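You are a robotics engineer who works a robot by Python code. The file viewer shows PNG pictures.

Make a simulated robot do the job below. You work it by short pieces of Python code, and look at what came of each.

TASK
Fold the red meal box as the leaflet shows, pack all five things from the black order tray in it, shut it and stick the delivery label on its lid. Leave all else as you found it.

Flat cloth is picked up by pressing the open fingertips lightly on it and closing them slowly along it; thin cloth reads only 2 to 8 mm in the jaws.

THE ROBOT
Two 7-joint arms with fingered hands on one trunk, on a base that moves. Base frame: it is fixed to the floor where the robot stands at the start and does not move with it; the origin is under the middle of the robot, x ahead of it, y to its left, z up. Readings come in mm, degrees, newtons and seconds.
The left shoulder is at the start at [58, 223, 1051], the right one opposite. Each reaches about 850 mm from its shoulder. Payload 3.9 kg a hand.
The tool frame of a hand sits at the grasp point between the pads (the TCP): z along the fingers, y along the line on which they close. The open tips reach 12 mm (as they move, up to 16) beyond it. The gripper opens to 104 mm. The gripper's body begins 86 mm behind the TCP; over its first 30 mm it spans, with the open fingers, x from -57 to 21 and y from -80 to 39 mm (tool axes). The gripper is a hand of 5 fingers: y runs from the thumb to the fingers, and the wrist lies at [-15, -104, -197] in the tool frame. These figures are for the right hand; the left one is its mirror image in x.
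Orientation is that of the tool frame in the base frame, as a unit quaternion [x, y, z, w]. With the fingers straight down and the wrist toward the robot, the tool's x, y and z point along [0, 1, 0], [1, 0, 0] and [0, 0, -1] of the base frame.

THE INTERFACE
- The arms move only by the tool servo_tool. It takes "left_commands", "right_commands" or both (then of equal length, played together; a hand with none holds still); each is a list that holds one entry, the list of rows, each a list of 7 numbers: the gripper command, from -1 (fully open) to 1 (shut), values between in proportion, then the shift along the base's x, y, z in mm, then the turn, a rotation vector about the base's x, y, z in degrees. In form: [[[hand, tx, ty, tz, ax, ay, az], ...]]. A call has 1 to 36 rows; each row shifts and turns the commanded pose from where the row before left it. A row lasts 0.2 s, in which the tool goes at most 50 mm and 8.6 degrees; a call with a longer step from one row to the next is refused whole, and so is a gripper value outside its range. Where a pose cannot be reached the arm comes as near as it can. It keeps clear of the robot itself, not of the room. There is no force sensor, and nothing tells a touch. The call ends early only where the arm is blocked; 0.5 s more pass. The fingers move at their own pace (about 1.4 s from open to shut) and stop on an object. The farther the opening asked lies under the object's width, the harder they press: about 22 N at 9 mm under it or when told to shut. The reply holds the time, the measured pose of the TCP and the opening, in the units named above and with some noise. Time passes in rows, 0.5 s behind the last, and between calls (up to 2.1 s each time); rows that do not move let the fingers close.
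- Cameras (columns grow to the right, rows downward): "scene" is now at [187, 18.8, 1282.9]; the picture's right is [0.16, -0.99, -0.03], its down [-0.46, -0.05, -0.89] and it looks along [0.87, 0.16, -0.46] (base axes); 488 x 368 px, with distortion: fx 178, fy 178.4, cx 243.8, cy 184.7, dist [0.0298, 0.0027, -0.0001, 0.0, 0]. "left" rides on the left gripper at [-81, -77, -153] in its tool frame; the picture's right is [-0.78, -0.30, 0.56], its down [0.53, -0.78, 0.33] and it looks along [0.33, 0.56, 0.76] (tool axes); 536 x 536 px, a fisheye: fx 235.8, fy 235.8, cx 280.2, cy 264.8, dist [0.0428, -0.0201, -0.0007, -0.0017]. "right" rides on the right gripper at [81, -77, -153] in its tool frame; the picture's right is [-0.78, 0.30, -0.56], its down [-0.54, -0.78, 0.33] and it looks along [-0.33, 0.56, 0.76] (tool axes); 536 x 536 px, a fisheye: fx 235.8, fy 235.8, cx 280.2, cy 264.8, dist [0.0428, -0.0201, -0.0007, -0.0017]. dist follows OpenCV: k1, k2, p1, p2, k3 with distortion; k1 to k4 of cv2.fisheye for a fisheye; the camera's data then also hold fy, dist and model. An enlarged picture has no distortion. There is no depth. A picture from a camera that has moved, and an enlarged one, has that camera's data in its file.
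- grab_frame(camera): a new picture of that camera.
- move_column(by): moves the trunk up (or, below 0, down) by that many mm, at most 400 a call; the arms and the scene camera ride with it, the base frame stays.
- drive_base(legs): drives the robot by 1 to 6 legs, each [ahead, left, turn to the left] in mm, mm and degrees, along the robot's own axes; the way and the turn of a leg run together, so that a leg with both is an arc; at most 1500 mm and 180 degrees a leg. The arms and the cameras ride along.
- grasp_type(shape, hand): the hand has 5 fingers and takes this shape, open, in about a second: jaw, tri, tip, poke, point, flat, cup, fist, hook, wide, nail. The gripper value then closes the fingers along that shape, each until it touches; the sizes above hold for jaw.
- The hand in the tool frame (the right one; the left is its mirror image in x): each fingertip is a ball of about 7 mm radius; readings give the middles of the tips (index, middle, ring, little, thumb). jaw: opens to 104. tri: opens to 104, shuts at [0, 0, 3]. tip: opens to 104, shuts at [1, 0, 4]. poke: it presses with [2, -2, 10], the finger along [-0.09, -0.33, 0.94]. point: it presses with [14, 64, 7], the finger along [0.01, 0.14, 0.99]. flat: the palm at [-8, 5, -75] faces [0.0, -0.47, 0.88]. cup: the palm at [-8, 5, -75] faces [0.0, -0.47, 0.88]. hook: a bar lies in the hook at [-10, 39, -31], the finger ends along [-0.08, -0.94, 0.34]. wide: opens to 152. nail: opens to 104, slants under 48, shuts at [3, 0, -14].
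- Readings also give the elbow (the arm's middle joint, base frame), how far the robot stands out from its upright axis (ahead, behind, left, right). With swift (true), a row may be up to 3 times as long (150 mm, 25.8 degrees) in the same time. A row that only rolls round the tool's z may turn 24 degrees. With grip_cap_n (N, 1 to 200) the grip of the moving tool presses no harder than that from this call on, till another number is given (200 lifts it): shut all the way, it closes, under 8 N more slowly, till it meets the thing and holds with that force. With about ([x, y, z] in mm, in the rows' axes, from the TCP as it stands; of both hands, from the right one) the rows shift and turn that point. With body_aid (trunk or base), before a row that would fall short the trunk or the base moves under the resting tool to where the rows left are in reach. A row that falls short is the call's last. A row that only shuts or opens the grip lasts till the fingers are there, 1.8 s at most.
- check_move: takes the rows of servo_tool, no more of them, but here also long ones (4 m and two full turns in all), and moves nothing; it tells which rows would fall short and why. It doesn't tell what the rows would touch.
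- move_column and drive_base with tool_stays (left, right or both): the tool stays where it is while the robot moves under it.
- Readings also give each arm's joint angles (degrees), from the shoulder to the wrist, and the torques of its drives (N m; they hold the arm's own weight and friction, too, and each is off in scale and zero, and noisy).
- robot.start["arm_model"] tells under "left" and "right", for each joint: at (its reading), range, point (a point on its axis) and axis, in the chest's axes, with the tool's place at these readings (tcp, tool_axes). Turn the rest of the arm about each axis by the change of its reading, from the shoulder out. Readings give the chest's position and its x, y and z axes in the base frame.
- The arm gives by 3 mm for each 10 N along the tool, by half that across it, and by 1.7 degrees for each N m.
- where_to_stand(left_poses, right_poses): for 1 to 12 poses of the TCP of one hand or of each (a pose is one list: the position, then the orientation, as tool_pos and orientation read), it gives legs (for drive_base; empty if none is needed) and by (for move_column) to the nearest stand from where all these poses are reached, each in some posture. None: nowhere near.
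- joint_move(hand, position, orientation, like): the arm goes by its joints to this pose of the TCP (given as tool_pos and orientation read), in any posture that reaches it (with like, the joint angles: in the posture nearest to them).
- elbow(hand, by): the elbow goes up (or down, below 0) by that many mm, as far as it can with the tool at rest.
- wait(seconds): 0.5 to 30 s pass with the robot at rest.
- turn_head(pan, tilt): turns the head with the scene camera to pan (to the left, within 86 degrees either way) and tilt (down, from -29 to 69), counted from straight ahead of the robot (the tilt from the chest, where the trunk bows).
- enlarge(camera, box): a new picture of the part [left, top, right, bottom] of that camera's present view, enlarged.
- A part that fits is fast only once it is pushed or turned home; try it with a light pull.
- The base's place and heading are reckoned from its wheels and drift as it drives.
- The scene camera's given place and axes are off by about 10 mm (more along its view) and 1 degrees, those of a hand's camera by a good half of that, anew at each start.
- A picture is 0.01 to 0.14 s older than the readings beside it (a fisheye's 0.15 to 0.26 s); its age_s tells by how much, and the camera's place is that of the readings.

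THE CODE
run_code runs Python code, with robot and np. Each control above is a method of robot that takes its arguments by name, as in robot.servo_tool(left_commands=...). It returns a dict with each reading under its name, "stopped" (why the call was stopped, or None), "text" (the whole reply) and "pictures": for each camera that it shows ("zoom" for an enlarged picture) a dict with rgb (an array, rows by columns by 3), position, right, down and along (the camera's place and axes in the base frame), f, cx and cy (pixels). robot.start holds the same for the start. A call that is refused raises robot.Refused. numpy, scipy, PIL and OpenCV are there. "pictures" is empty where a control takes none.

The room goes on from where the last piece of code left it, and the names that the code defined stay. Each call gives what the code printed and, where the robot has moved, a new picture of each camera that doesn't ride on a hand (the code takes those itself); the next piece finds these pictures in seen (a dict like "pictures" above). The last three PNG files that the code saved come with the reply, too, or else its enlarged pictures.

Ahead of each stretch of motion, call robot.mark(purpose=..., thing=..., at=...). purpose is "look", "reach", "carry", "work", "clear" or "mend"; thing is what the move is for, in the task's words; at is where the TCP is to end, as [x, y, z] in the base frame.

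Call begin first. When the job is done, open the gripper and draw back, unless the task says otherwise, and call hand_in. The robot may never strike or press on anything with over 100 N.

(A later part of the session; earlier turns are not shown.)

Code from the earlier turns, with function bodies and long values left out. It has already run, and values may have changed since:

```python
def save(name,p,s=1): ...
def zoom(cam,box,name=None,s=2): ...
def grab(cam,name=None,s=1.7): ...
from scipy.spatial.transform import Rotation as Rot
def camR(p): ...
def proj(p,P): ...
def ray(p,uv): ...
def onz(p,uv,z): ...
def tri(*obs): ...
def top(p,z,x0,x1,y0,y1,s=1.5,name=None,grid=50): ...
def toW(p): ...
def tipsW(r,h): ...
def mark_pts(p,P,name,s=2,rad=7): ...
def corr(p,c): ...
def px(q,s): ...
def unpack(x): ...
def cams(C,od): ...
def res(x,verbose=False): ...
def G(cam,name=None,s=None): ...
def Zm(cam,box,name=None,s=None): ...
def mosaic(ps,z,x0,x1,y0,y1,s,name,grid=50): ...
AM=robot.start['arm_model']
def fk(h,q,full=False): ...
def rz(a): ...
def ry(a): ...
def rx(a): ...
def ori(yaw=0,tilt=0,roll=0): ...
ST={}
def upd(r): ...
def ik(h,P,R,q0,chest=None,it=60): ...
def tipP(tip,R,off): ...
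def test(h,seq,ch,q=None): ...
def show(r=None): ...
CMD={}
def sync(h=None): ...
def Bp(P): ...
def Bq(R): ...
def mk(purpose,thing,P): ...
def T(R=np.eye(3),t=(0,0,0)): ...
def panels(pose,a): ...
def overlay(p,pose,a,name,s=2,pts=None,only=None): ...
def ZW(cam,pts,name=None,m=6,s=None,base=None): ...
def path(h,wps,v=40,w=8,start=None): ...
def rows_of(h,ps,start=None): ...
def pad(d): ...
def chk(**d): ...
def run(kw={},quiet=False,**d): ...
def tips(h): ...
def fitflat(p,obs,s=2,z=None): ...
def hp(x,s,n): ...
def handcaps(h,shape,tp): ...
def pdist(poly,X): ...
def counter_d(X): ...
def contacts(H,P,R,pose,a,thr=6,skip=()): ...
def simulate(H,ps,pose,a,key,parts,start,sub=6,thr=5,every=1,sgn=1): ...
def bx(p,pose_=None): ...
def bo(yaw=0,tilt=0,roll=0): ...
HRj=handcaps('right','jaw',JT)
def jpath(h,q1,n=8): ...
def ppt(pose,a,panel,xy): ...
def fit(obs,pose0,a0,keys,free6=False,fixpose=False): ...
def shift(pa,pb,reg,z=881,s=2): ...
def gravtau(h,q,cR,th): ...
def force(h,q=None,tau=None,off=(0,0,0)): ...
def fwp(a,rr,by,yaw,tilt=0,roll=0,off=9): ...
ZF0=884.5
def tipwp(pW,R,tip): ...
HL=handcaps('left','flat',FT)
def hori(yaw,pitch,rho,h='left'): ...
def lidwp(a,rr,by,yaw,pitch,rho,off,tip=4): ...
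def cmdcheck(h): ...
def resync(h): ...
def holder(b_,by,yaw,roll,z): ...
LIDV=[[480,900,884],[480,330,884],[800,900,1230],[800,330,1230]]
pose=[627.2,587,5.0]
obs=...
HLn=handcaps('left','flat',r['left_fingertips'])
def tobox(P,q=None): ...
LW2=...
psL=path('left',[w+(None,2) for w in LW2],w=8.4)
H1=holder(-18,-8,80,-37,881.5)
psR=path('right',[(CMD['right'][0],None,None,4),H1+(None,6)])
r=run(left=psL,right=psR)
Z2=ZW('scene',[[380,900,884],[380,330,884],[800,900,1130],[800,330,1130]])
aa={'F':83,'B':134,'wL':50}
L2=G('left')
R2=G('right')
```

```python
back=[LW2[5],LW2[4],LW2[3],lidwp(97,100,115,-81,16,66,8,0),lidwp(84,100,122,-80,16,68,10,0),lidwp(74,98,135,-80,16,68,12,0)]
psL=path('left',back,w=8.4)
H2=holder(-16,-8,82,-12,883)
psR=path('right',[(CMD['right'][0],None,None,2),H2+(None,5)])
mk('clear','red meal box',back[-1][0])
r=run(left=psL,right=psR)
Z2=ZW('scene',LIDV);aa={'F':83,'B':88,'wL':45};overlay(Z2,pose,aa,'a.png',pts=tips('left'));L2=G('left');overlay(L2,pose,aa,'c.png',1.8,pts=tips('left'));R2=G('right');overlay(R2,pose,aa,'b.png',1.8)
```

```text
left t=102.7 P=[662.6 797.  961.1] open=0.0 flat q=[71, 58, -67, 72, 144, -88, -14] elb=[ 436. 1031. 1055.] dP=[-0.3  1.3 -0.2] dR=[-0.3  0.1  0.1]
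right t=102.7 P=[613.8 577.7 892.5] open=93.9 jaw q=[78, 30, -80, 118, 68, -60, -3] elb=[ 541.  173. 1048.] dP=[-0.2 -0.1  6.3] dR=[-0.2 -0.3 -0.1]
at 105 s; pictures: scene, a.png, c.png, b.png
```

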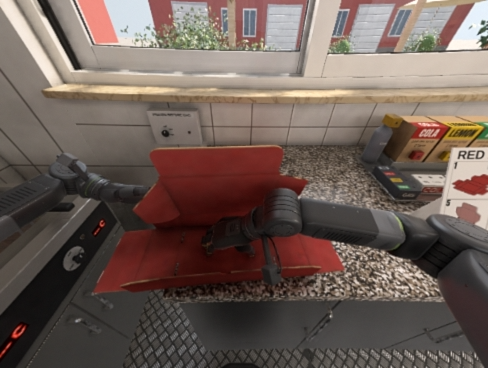

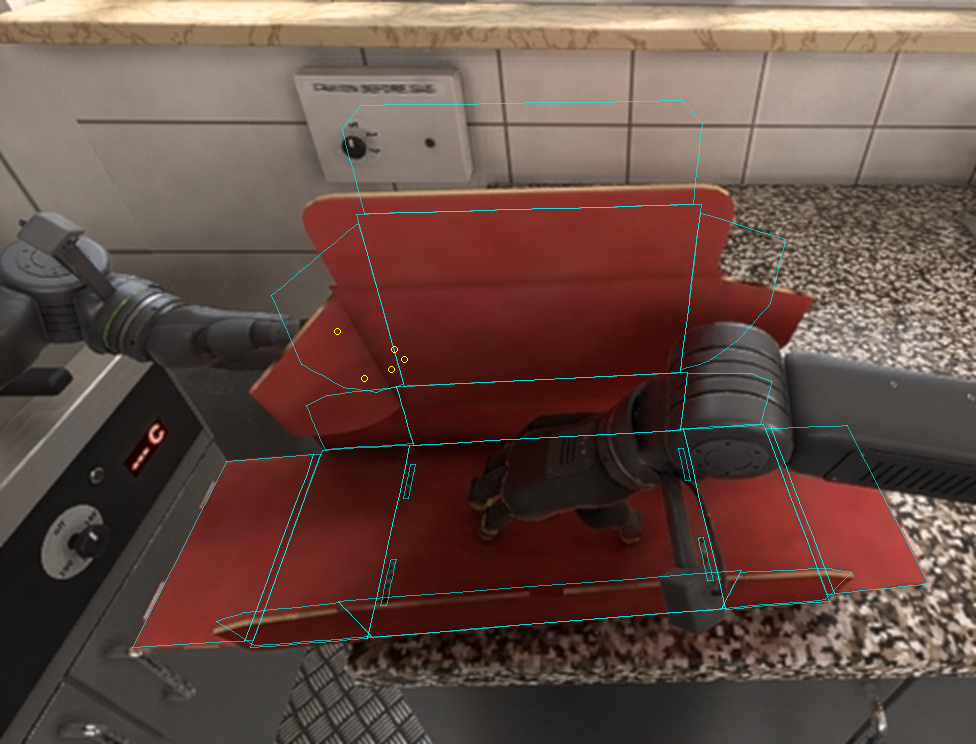

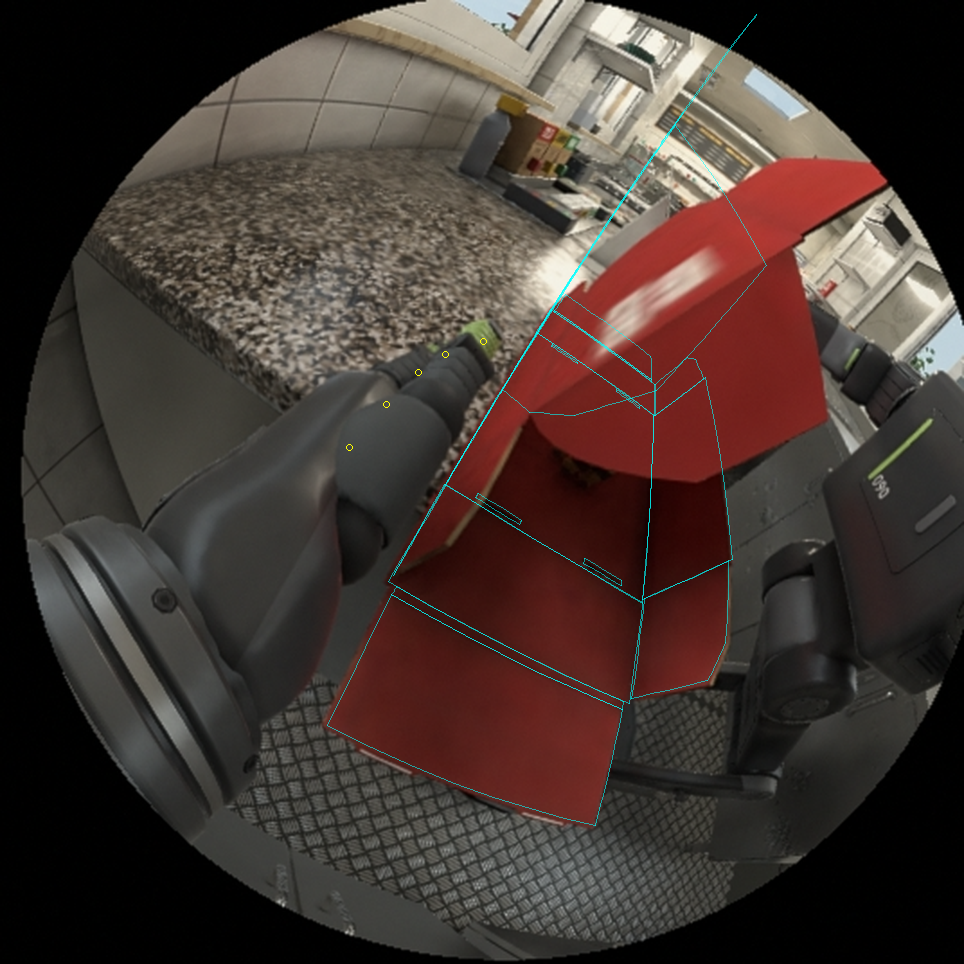

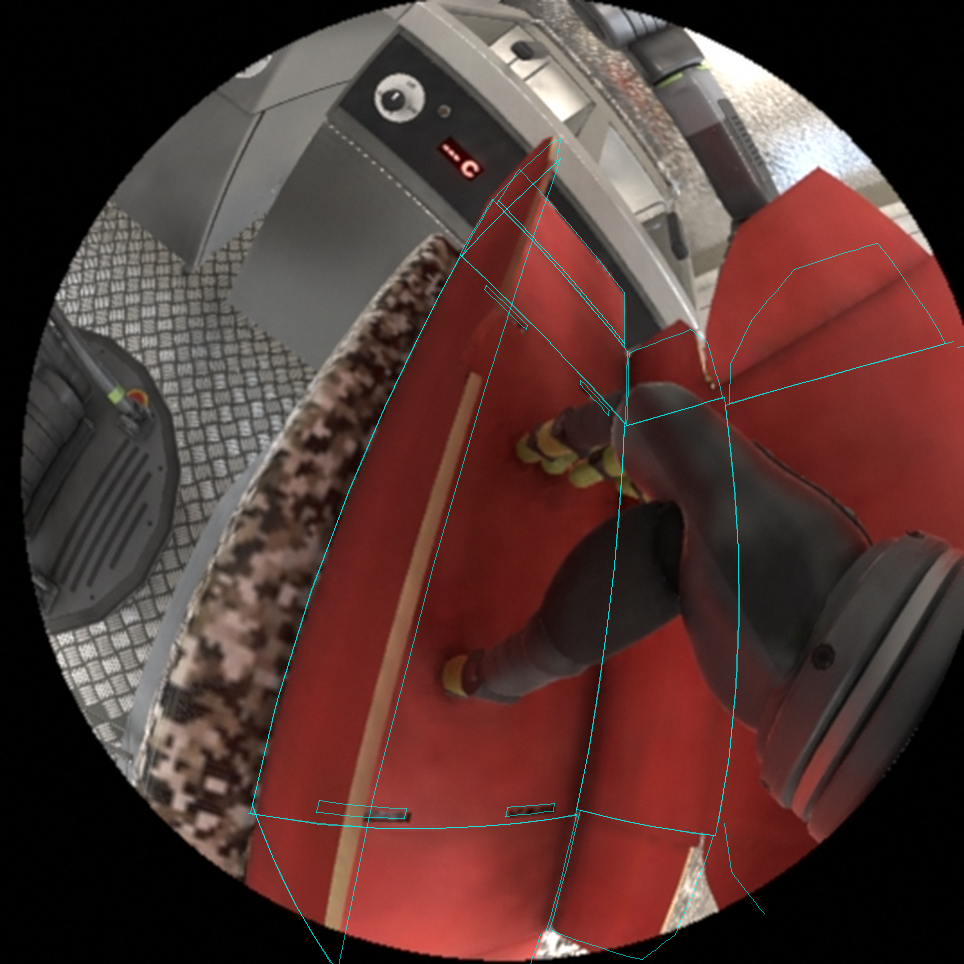

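```python
obs=[(Z2,2,(251,392),'wL',(137,70)),(Z2,2,(815,298),'wR',(137,-70)),(Z2,2,(330,286),'lid',(169,123)),(Z2,2,(724,277),'lid',(169,-123)),(L2,1.8,(826,422),'wL',(137,70)),(L2,1.8,(803,240),'lid',(169,123)),(L2,1.8,(528,413),'B',(79,126)),(R2,1.8,(819,168),'wL',(137,70)),(R2,1.8,(694,847),'eBR',(78,0)),(Z2,2,(214,633),'eFL',(61,-82)),(Z2,2,(853,575),'eFR',(61,82)),(R2,1.8,(474,374),'F',(81,11)),(Z2,2,(318,200),'tuck',(75,104)),(Z2,2,(715,188),'tuck',(75,-104))]
_,aa=fit(obs,pose,{'F':80,'B':105,'lid':5,'wL':50},['F','B','lid','wL','tuck'],False,True)
overlay(Z2,pose,aa,'a.png');overlay(L2,pose,aa,'c.png',1.8)
print(contacts(HRj,*ST['right'],pose,aa,15))
```

```text
pose [627.2 587.    5. ] {'F': 80.4, 'B': 102.1, 'lid': 4.6, 'wL': 47.4, 'tuck': -0.3} res [0.6 1.8 1.1 2.5 1.1 2.  2.5 1.6 2.1 3.9 1.1 4.2 1.5 1.3]
[('floor', 'thumb', -4.0), ('floor', 'idx', -3.4), ('floor', 'mid', -0.2), ('counter', 'thumb', 0.5), ('counter', 'idx', 1.1), ('counter', 'mid', 4.3), ('floor', 'ring', 6.5), ('counter', 'ring', 11.0)]
at 105 s; pictures: a.png, c.png
```

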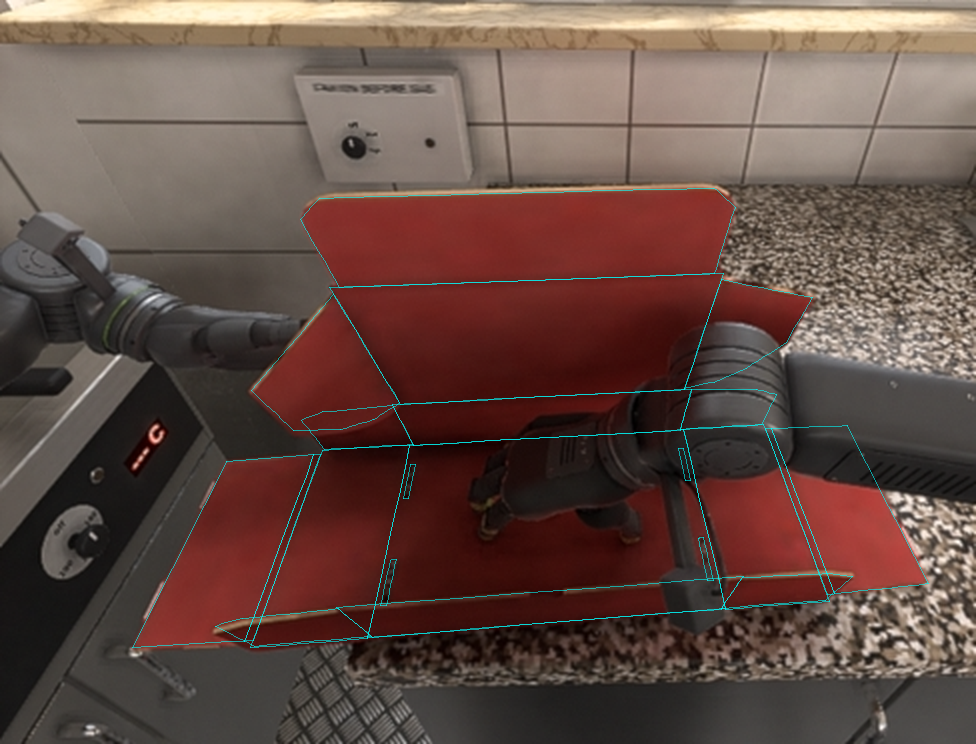

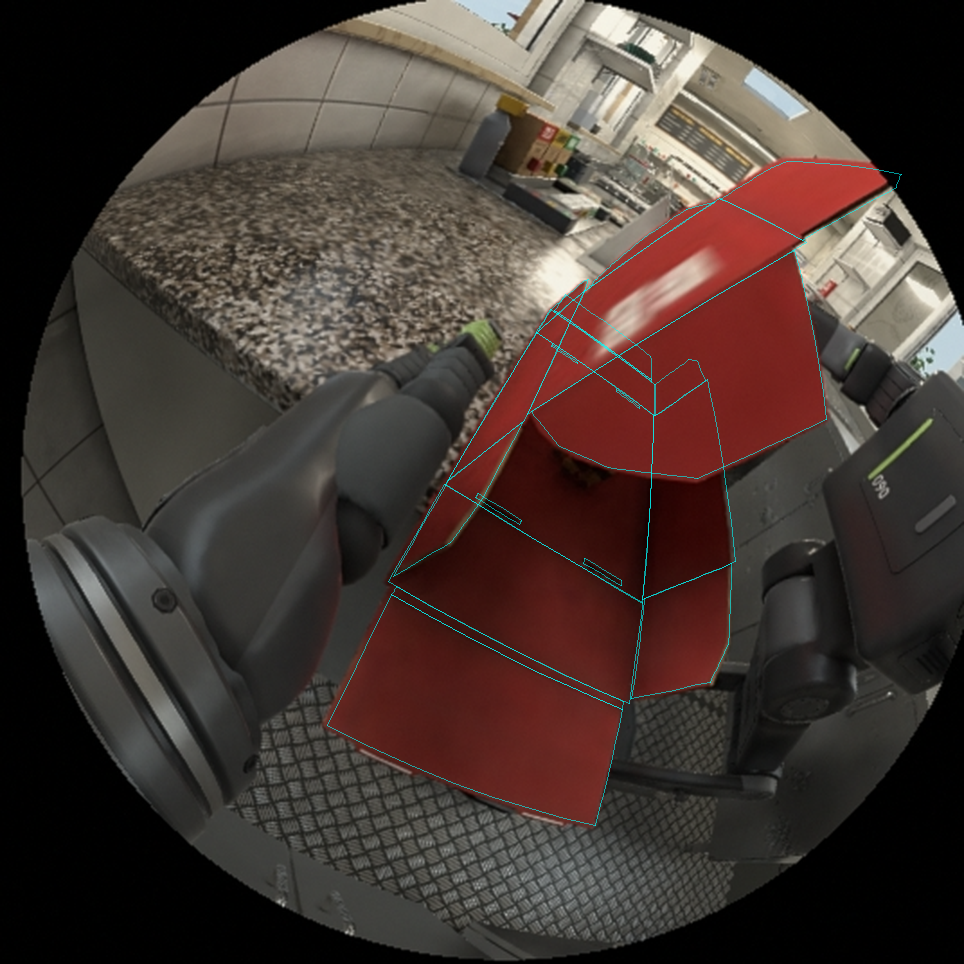

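```python
ang=aa
JO=np.array([[-6.4,58.3,3.1],[11,59,3.6],[27.9,60,0.3],[43.5,57.4,-19.1],[0,-59,2]]);JS=np.array([[-6,7,4],[11,7,4],[27,8,0],[42,10,-12],[0,-8,3.]])
def jtips(g,h='left'):
    t=JO+(JS-JO)*(g+1)/2
    return t if h=='left' else t*[-1,1,1]
def JH(g,h='left'): return handcaps(h,'jaw',jtips(g,h))
def sori(psi,p,roll=0,h='left'):
    # tool z at box-yaw psi, pitched down p; thumb toward the robot
    s=1 if h=='left' else -1
    Rb=np.array([[0,0,-s],[0,s,0],[1,0,0.]]).T
    return rz(psi+pose[2])@ry(p)@rx(roll*s)@Rb
print(np.linalg.det(sori(-90,0)),np.round(sori(-90-pose[2],0),1))
def thw(b,psi,p,g=-1,tip=4,roll=0,h='left'):
    R=sori(psi,p,roll,h);return (tipP(bx(b),R,jtips(g,h)[tip]),R,g)
print(tobox(panels(pose,ang)['wL']))
sw=thw([25,265,150],-100,15)
ps=path('left',[(CMD['left'][0]+[0,45,10],),sw[:2]],w=8.4)
for P,R,g in ps: print(np.round(P),np.round(P+R@[15,-104,-197]),contacts(HL,P,R,pose,ang,15))
print(contacts(JH(-1),*sw[:2],pose,ang,25))
W1=[thw([-20,205,135],-78,15),thw([-12,148,128],-66,15),thw([10,146,128],-66,15)]
ps2=path('left',W1,start=sw[:2],w=8.4)
for P,R,g in ps2: print(np.round(P),np.round(P+R@[15,-104,-197]),contacts(JH(g),P,R,pose,ang,15),np.round(np.linalg.norm(P+R@[15,-104,-197]-[256,766,1128])))
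chk(left=ps+ps2)
```

```text
0.9999999999999998 [[ 0.  1.  0.]
 [ 0.  0. -1.]
 [-1.  0.  0.]]
[[ 69.  123.   80.1]
 [ 48.8 139.9  83.4]
 [ 26.  155.5 100.6]
 [ -1.1 170.4 134.2]
 [-19.  170.4 193.5]
 [ 23.2 123.  232.3]]
[663. 818. 966.] [ 737. 1012. 1049.] []
[663. 841. 971.] [ 737. 1035. 1054.] []
[667. 842. 982.] [ 715. 1047. 1057.] []
[671. 844. 993.] [ 693. 1056. 1060.] []
[ 675.  845. 1003.] [ 670. 1061. 1062.] []
[ 680.  847. 1014.] [ 647. 1062. 1065.] []
[ 684.  848. 1024.] [ 624. 1059. 1068.] []
[ 688.  850. 1035.] [ 601. 1052. 1072.] []
[]
[ 674.  836. 1030.] [ 562. 1026. 1067.] [] 406.0
[ 659.  822. 1025.] [ 524.  996. 1062.] [] 360.0
[ 645.  809. 1020.] [ 489.  964. 1057.] [] 314.0
[ 649.  786. 1017.] [ 478.  924. 1053.] [('wL', 'thumb', 7.5)] 282.0
[ 653.  764. 1013.] [ 468.  883. 1050.] [('wL', 'thumb', 3.6)] 255.0
[ 675.  764. 1013.] [ 490.  883. 1050.] [('wL', 'thumb', -10.4)] 273.0
every row is in reach
left fingertips at the last pose, as now bent (base frame): [[557.0, 968.0, 1031.0], [563.0, 976.0, 1008.0], [551.0, 978.0, 987.0], [523.0, 976.0, 969.0], [517.0, 952.0, 1065.0]]
at 107 s; pictures: scene
```

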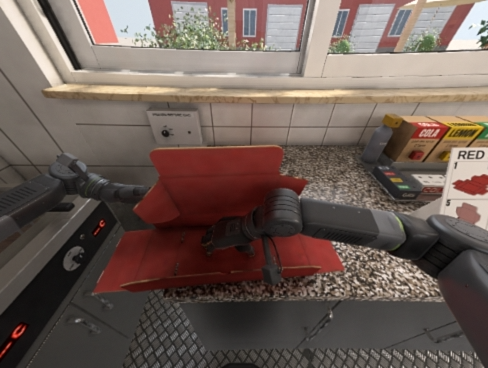

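```python
sw=thw([15,245,145],-97,15)
ps=path('left',[(CMD['left'][0]+[0,35,8],),sw[:2]],w=8.4)
print([contacts(HL,P,R,pose,ang,10) for P,R,g in ps],contacts(JH(-1),*sw[:2],pose,ang,25))
H3=holder(-8,-48,86,-6,883)
psR=path('right',[(CMD['right'][0]+[0,0,14],),(H3[0]+[0,0,14],H3[1]),(H3[0]+[0,0,7],),H3],v=25)
mk('reach','red meal box',sw[0])
r=run(left=ps,right=psR)
r=robot.grasp_type(shape='jaw',hand='left');upd(r);show();print(r['left_fingertips'],force('right'))
Z2=ZW('scene',LIDV);overlay(Z2,pose,ang,'a.png',pts=tips('left'));L2=G('left');overlay(L2,pose,ang,'c.png',1.8,pts=tips('left'))
```

```text
[[], [], [], [], [], [], []] []
left t=110.5 P=[ 679.3  831.9 1028.3] open=0.0 flat q=[34, 86, -37, 103, 165, -38, -5] elb=[ 286. 1092. 1106.] dP=[-0.5 -0.3 -1.7] dR=[-0.  -0.1 -0. ]
right t=110.5 P=[627.3 537.  892.1] open=92.3 jaw q=[79, 36, -78, 113, 84, -59, -19] elb=[ 526.  145. 1053.] dP=[ 1.6 -1.9  6.1] dR=[ 0.3 -0.7 -0.1]
left t=111.6 P=[ 679.2  832.1 1028.2] open=98.6 jaw q=[34, 86, -37, 103, 165, -38, -5] elb=[ 286. 1092. 1106.] dP=[-0.6 -0.2 -1.8] dR=[-0.  -0.1 -0. ]
right t=111.6 P=[627.4 538.9 891.8] open=92.2 jaw q=[79, 36, -78, 113, 84, -59, -19] elb=[ 526.  145. 1053.] dP=[1.7 0.  5.8] dR=[ 0.6 -0.6 -0.1]
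[[-6.0, 58.7, 3.0], [10.4, 60.7, 2.6], [27.7, 66.0, -1.4], [43.6, 58.2, -20.7], [-8.2, -53.2, 4.2]] (array([  2.5,   1. , -15.1]), array([ 0.4,  0. , -0.5, -0.3,  0.8,  0.3,  0. ]))
at 113 s; pictures: scene, a.png, c.png
```

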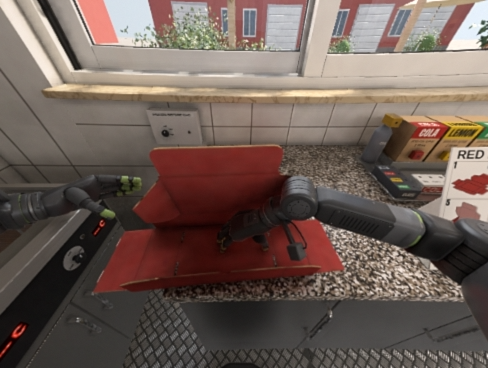

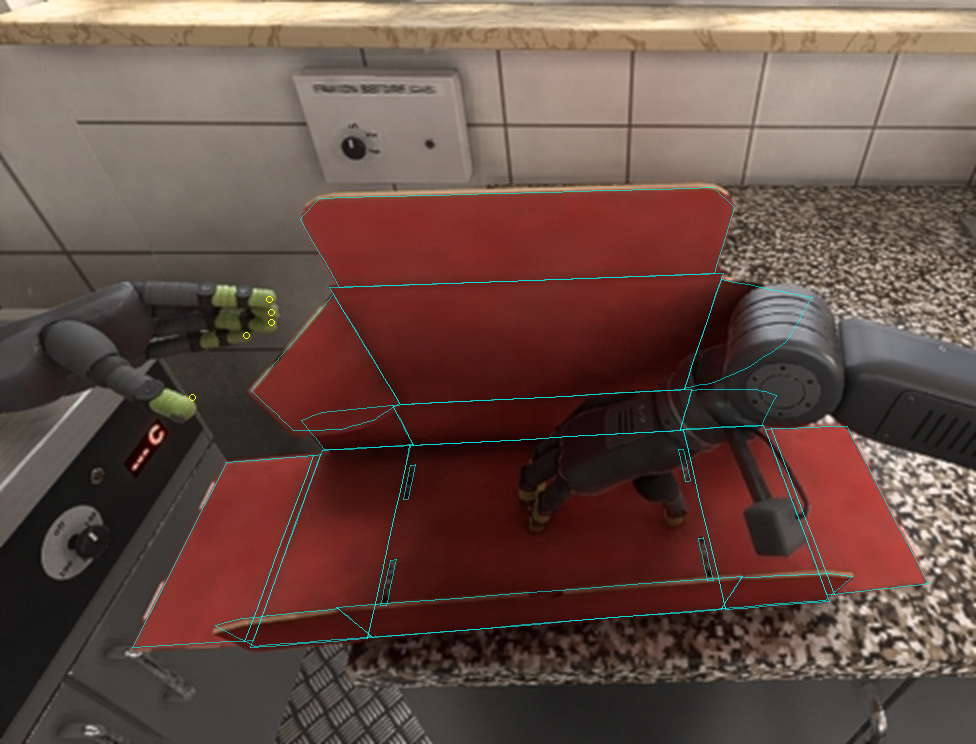

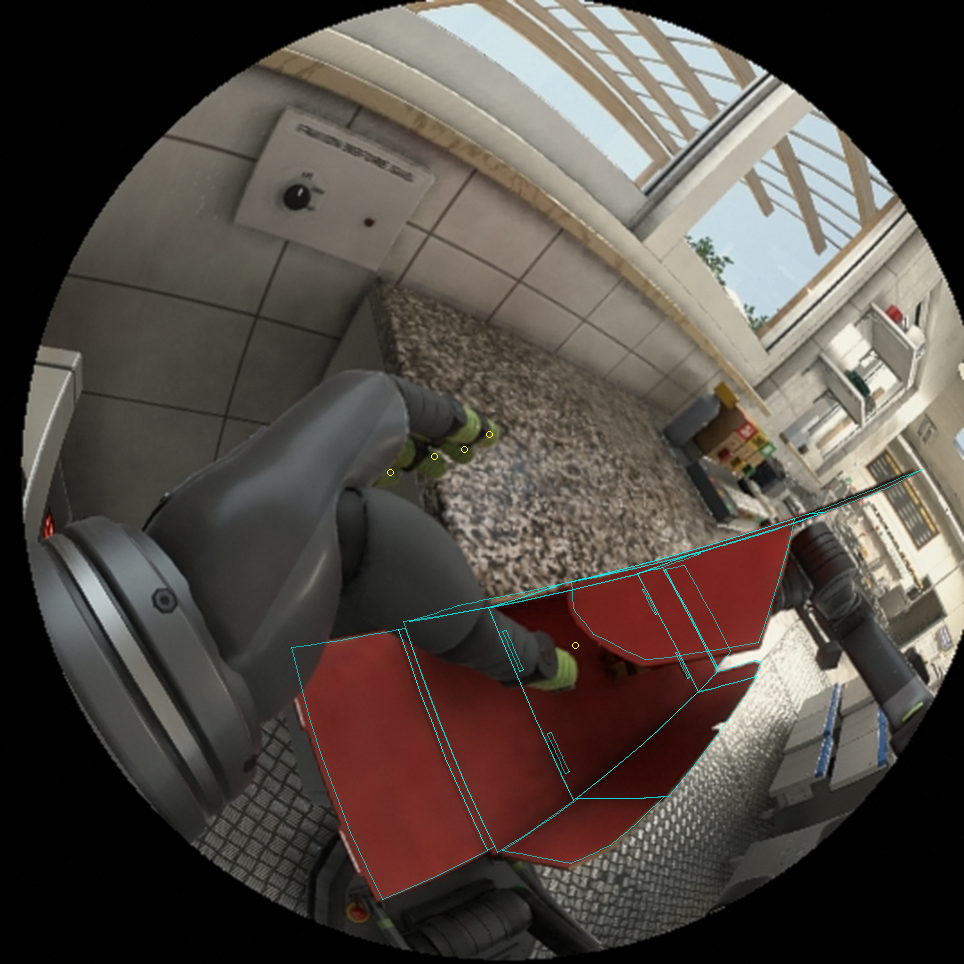

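```python
W1=[thw([-22,200,135],-78,15),thw([-14,150,128],-66,15),thw([8,145,128],-66,15),thw([38,152,132],-72,15),thw([64,160,135],-80,15)]
ps=path('left',W1[:3],w=8.4)+path('left',W1[3:],v=16,start=W1[2][:2])
mk('work','red meal box',W1[-1][0])
if chk(left=ps): r=run(left=ps);print(force('left'),r['left_fingertips'])
Z2=ZW('scene',LIDV);aa={'F':80,'B':86,'lid':3,'wL':25};overlay(Z2,pose,aa,'a.png',pts=tips('left'));L2=G('left');overlay(L2,pose,aa,'c.png',1.8,pts=tips('left'));R2=G('right');overlay(R2,pose,aa,'b.png',1.8)
```

```text
every row is in reach
left fingertips at the last pose, as now bent (base frame): [[609.0, 930.0, 1025.0], [607.0, 934.0, 1009.0], [605.0, 941.0, 994.0], [591.0, 961.0, 984.0], [503.0, 879.0, 1019.0]]
STOPPED stopped in row 6 (left hand): the arm was blocked; the commanded pose is now the measured one
left t=117.4 P=[ 632.6  782.3 1010.3] open=97.5 jaw q=[-19, 54, 24, 138, 65, -33, 80] elb=[ 202. 1036.  949.] dP=[-100.9   13.2   -9.7] dR=[0.1 0.6 8.7]
right t=117.4 P=[627.  539.9 893.5] open=94.8 jaw q=[79, 36, -78, 113, 84, -59, -19] elb=[ 528.  149. 1054.] dP=[1.2 1.1 7.5] dR=[ 0.3 -0.8 -0.1]
(array([10.7, -5.3, -4.1]), array([-0.3,  0.7,  0.1, -0.1,  0.2,  0.3, -0.2])) [[-6.1, 58.0, 2.7], [11.3, 58.5, 3.7], [27.0, 60.1, 0.1], [43.0, 56.7, -20.1], [0.5, -58.8, 1.7]]
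at 120 s; pictures: scene, a.png, c.png, b.png
```

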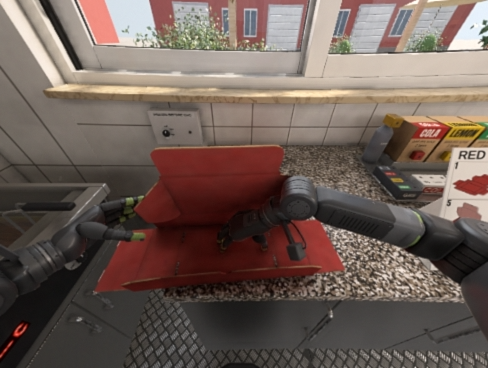

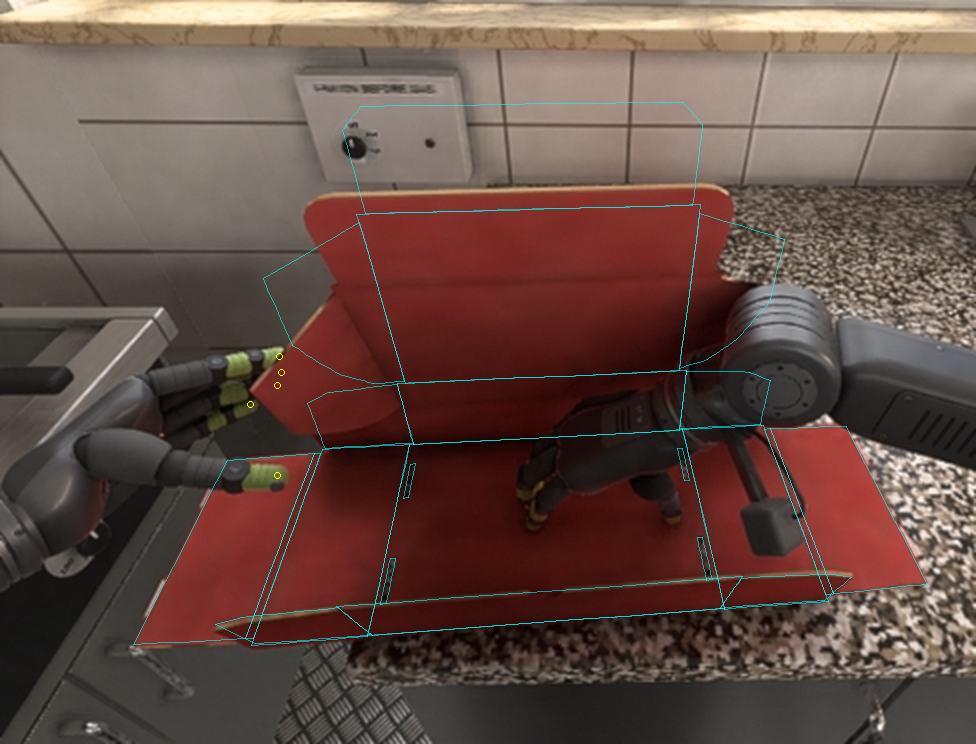

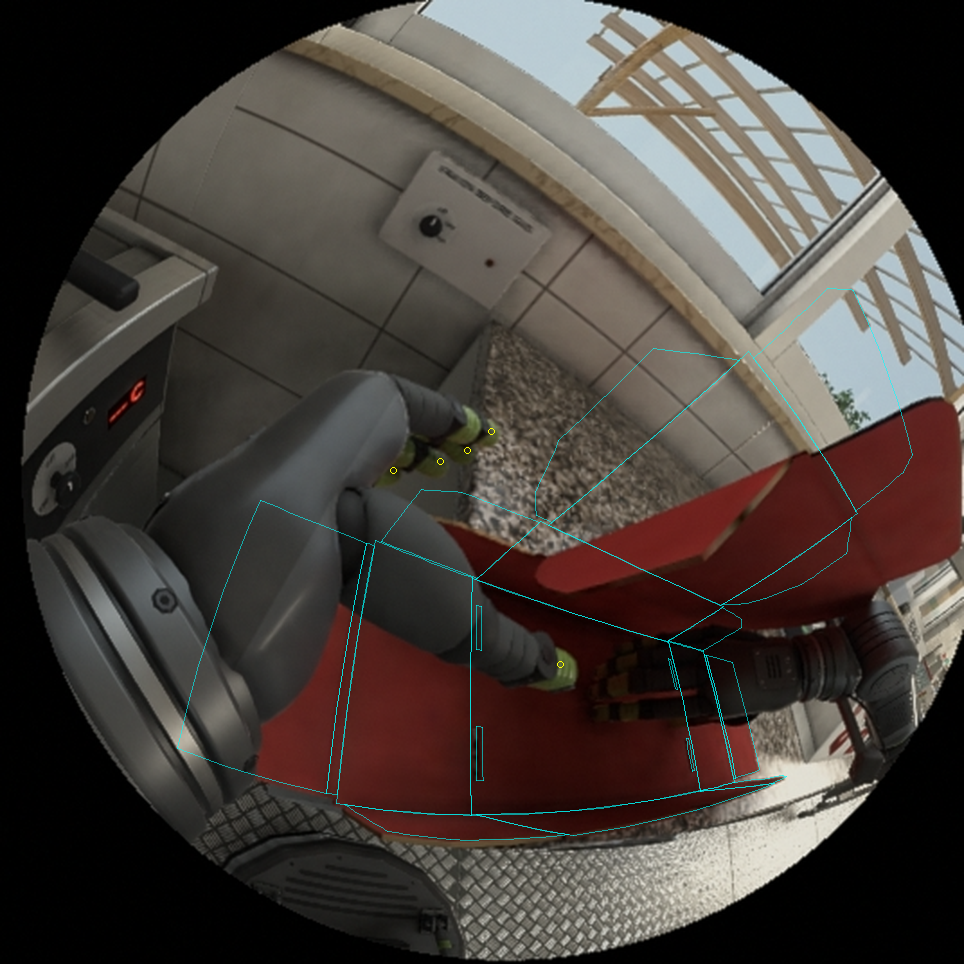

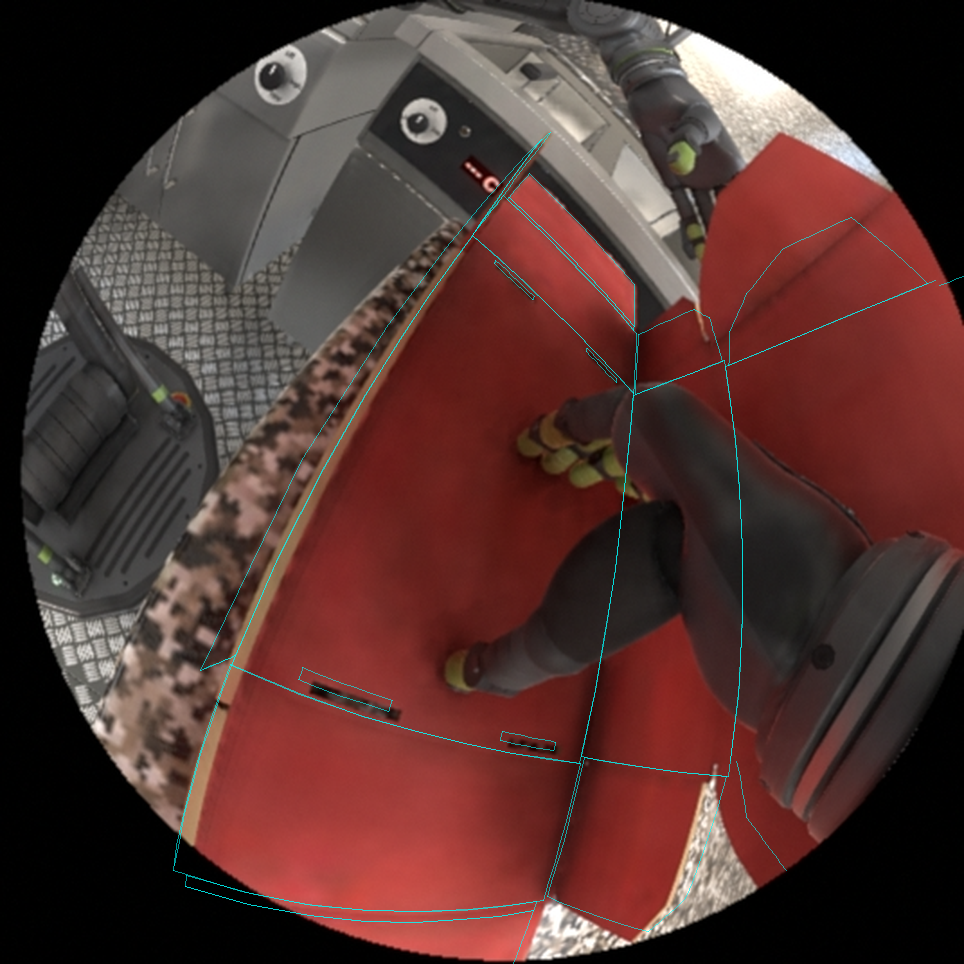

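```python
qb=r['left_joint angles'];psb=ps;startb=sw[:2]
resync('left')
mk('mend','left elbow clear of the fryer',CMD['left'][0])
r=robot.elbow(hand='left',by=110);upd(r);resync('left');show()
def ik2(h,P,R,q,ch,W):
    cp,cR=ch;Pc=cR.T@(P-cp);Rc=cR.T@R;q=np.array(q,float);rg=np.array(AM[h]['range'])
    for i in range(30):
        p,Ro,pts,axs=fk(h,q,True);e=np.r_[(Pc-p)/200,Rot.from_matrix(Rc@Ro.T).as_rotvec()]
        if np.linalg.norm(e)<1e-3:break
        J=np.vstack([np.cross(axs,p-pts).T/200,axs.T]);w=np.array(W,float)
        for k in range(3):
            dq=w*(J.T@np.linalg.solve((J*w)@J.T+1e-4*np.eye(6),e));dq*=min(1,0.1/np.abs(dq).max());qn=q+np.degrees(dq)
            bad=(qn<rg[:,0])|(qn>rg[:,1])
            if not bad.any():break
            w=np.where(bad,1e-4,w)
        q=np.clip(qn,rg[:,0],rg[:,1])
    p,Ro,pts,axs=fk(h,q,True);return q,np.linalg.norm(Pc-p),pts@cR.T+cp
def predict(h,ps,q=None,start=None,W=(1,1,1,1,1,1,1),ch=None):
    q=q if q is not None else ST['r'][h+'_joint angles'];P0,R0_=start or CMD[h];out=[]
    for P,R,g in ps:
        rv=Rot.from_matrix(R@R0_.T).as_rotvec()
        for t in(.33,.67,1): q,e,pts=ik2(h,P0+(P-P0)*t,Rot.from_rotvec(rv*t).as_matrix()@R0_,q,ch or ST['chest'],W)
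        out.append((q,e,pts));P0,R0_=P,R
    return out
print(qb)
for W in((1,1,1,1,1,1,1),(1,1,1,1,3,3,3)):
  for q,e,pts in predict('left',psb[:7],[34,86,-37,103,164,-38,-5],startb,W): print(np.round(q),round(e,1),np.round(pts[3]))
```

```text
left t=123.1 P=[ 631.9  782.5 1009.3] open=97.5 jaw q=[-42, 72, 35, 138, 42, -15, 112] elb=[ 201. 1080. 1053.] dP=[-0.2 -0.1 -0.4] dR=[0. 0. 0.]
right t=123.1 P=[626.7 540.5 893.7] open=92.7 jaw q=[79, 35, -78, 113, 84, -59, -18] elb=[ 530.  145. 1051.] dP=[1.  1.6 7.7] dR=[ 0.2 -0.7 -0. ]
[-19.3, 54.2, 24.5, 138.0, 65.1, -33.3, 80.4]
[-20.  83.  17. 112. 155. -29.   4.] 0.0 [ 258. 1091. 1089.]
[-36.  79.  33. 120. 138. -20.  19.] 0.0 [ 232. 1088. 1074.]
[-56.  78.  50. 129. 119.  -9.  39.] 0.0 [ 215. 1088. 1089.]
[-34.  74.  29. 135.  48. -15. 107.] 0.0 [ 218. 1083. 1052.]
[-15.  65.  13. 140.  32. -30. 117.] 0.0 [ 227. 1064.  993.]
[ -5.  66.   3. 137.  31. -31. 118.] 0.1 [ 253. 1064.  991.]
[ -1.  69.  -1. 133.  35. -27. 117.] 0.0 [ 263. 1070. 1005.]
[-16.  82.  15. 112. 151. -30.   7.] 0.0 [ 257. 1090. 1080.]
[-27.  75.  27. 120. 129. -23.  27.] 0.0 [ 231. 1084. 1054.]
[-37.  73.  35. 129. 104. -16.  52.] 0.0 [ 210. 1081. 1051.]
[-32.  73.  28. 135.  51. -16. 104.] 0.0 [ 217. 1081. 1045.]
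[-17.  69.  13. 140.  26. -28. 124.] 0.0 [ 229. 1072. 1012.]
[ -5.  71.   1. 137.  25. -28. 127.] 0.0 [ 256. 1074. 1015.]
[ -0.  72.  -3. 133.  29. -25. 124.] 0.0 [ 266. 1077. 1023.]
at 123 s; pictures: scene
```

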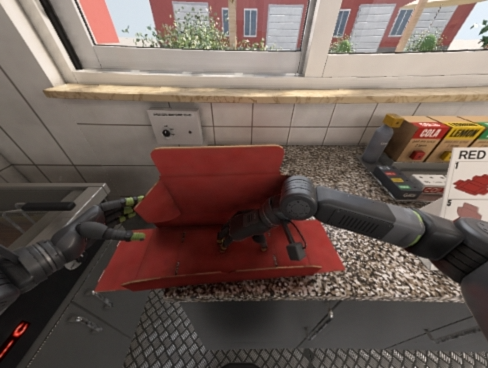

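```python
mk('mend','left elbow clear of the fryer',CMD['left'][0])
r=robot.drive_base(legs=[[0,-118,0]],tool_stays='both');upd(r);show();print(ST['chest'][0],r['robot x, y, heading'],cmdcheck('left'),cmdcheck('right'),force('right'))
Z2=ZW('scene',LIDV);overlay(Z2,pose,ang,'a.png',pts=tips('left'));L2=G('left');overlay(L2,pose,ang,'c.png',1.8,pts=tips('left'));R2=G('right');overlay(R2,pose,ang,'b.png',1.8)
```

```text
left t=125.2 P=[ 632.2  782.4 1009.2] open=97.5 jaw q=[-64, 74, 55, 134, 58, -6, 99] elb=[ 191. 1050. 1089.] dP=[ 0.1 -0.3 -0.5] dR=[0. 0. 0.]
right t=125.2 P=[626.6 540.  893.2] open=92.6 jaw q=[79, 30, -78, 111, 81, -60, -15] elb=[ 545.  141. 1052.] dP=[0.9 1.1 7.2] dR=[-0.  -0.8 -0.1]
[ 217.3  512.6 1128.6] [111.5, 544.2, 12.2] [-0.4 -0.3  0.2] [0.9 1.4 6.3] (array([ 1.8, -2.9, -4.3]), array([ 0.3,  0.2, -0.4, -0.2,  0.8,  0.7, -0. ]))
at 128 s; pictures: scene, a.png, c.png, b.png
```

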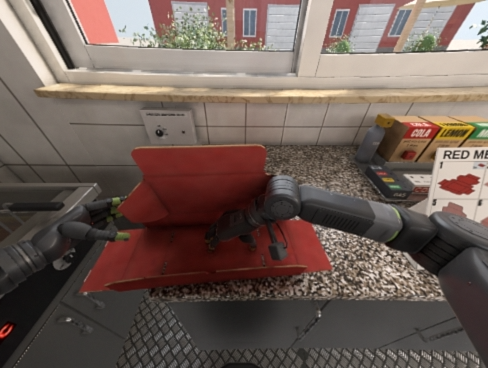

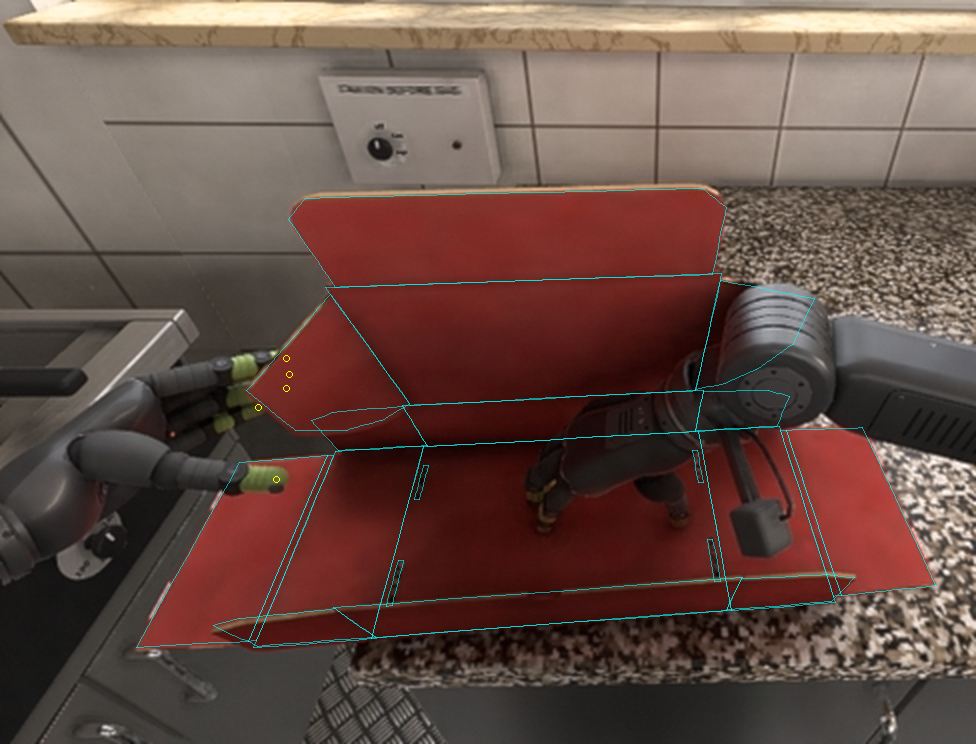

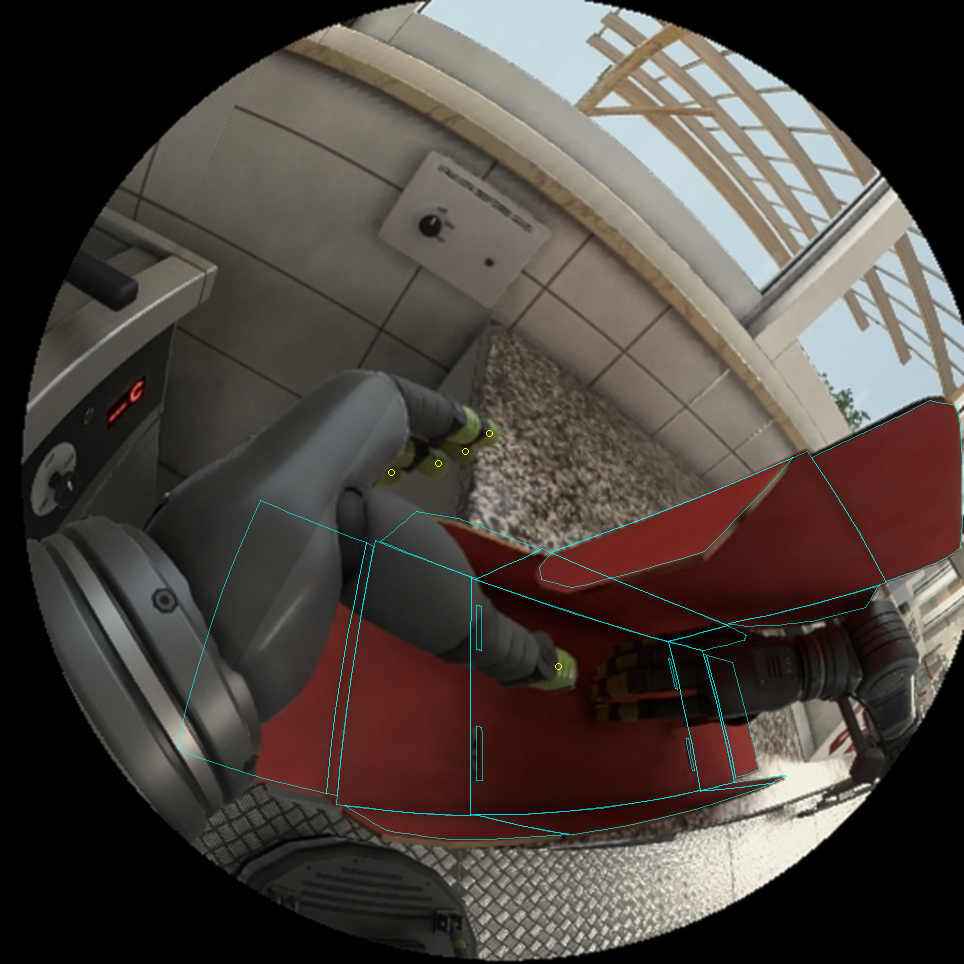

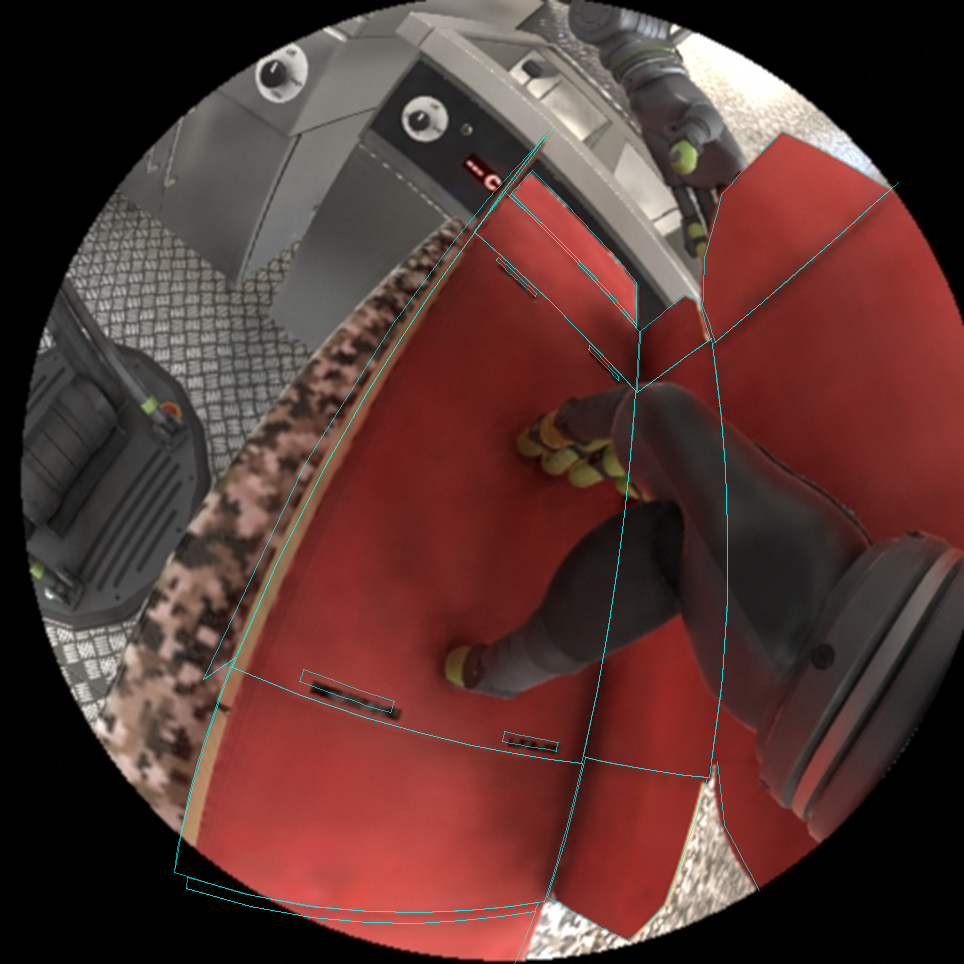

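```python
resync('right');resync('left')
for d in(30,60): print(contacts(JH(-1),CMD['left'][0]+[0,-d,0],CMD['left'][1],pose,ang,20))
mk('reach','red meal box',CMD['left'][0]+[0,-60,0])
r=robot.drive_base(legs=[[0,-60,0]],tool_stays='right');upd(r);resync('left');resync('right');show();print(ST['chest'][0],r['robot x, y, heading'],tobox(tips('left')),tobox(tips('right')))
Z2=ZW('scene',LIDV);overlay(Z2,pose,ang,'a.png',pts=tips('left'));L2=G('left');overlay(L2,pose,ang,'c.png',1.8,pts=tips('left'))
```

```text
[('eBL', 'lit', 18.0), ('eBL', 'ring', 18.5)]
[('eBL', 'lit', 10.8), ('eBL', 'ring', 16.0)]
left t=132.7 P=[ 632.6  722.4 1010. ] open=97.5 jaw q=[-64, 74, 55, 134, 58, -6, 99] elb=[ 192.  993. 1088.] dP=[ 1.1 -0.1  0.1] dR=[0. 0. 0.]
right t=132.7 P=[626.9 540.  893.4] open=94.3 jaw q=[80, 20, -80, 105, 77, -60, -10] elb=[ 563.  138. 1050.] dP=[ 0.2 -0.9  0.8] dR=[0. 0. 0.]
[ 218.9  451.3 1128.1] [121.7, 487.0, 12.3] [[ 73.5 149.1 130.2]
 [ 72.6 152.6 113.1]
 [ 71.6 160.3  98.9]
 [ 60.7 181.6  88.8]
 [-38.1 114.2 125.1]] [[  -6.9   11.3    6.1]
 [  12.    11.     7.3]
 [  27.     9.5   12.7]
 [  39.8    6.6   33.6]
 [  -8.5 -106.7    7.8]]
at 134 s; pictures: scene, a.png, c.png
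```

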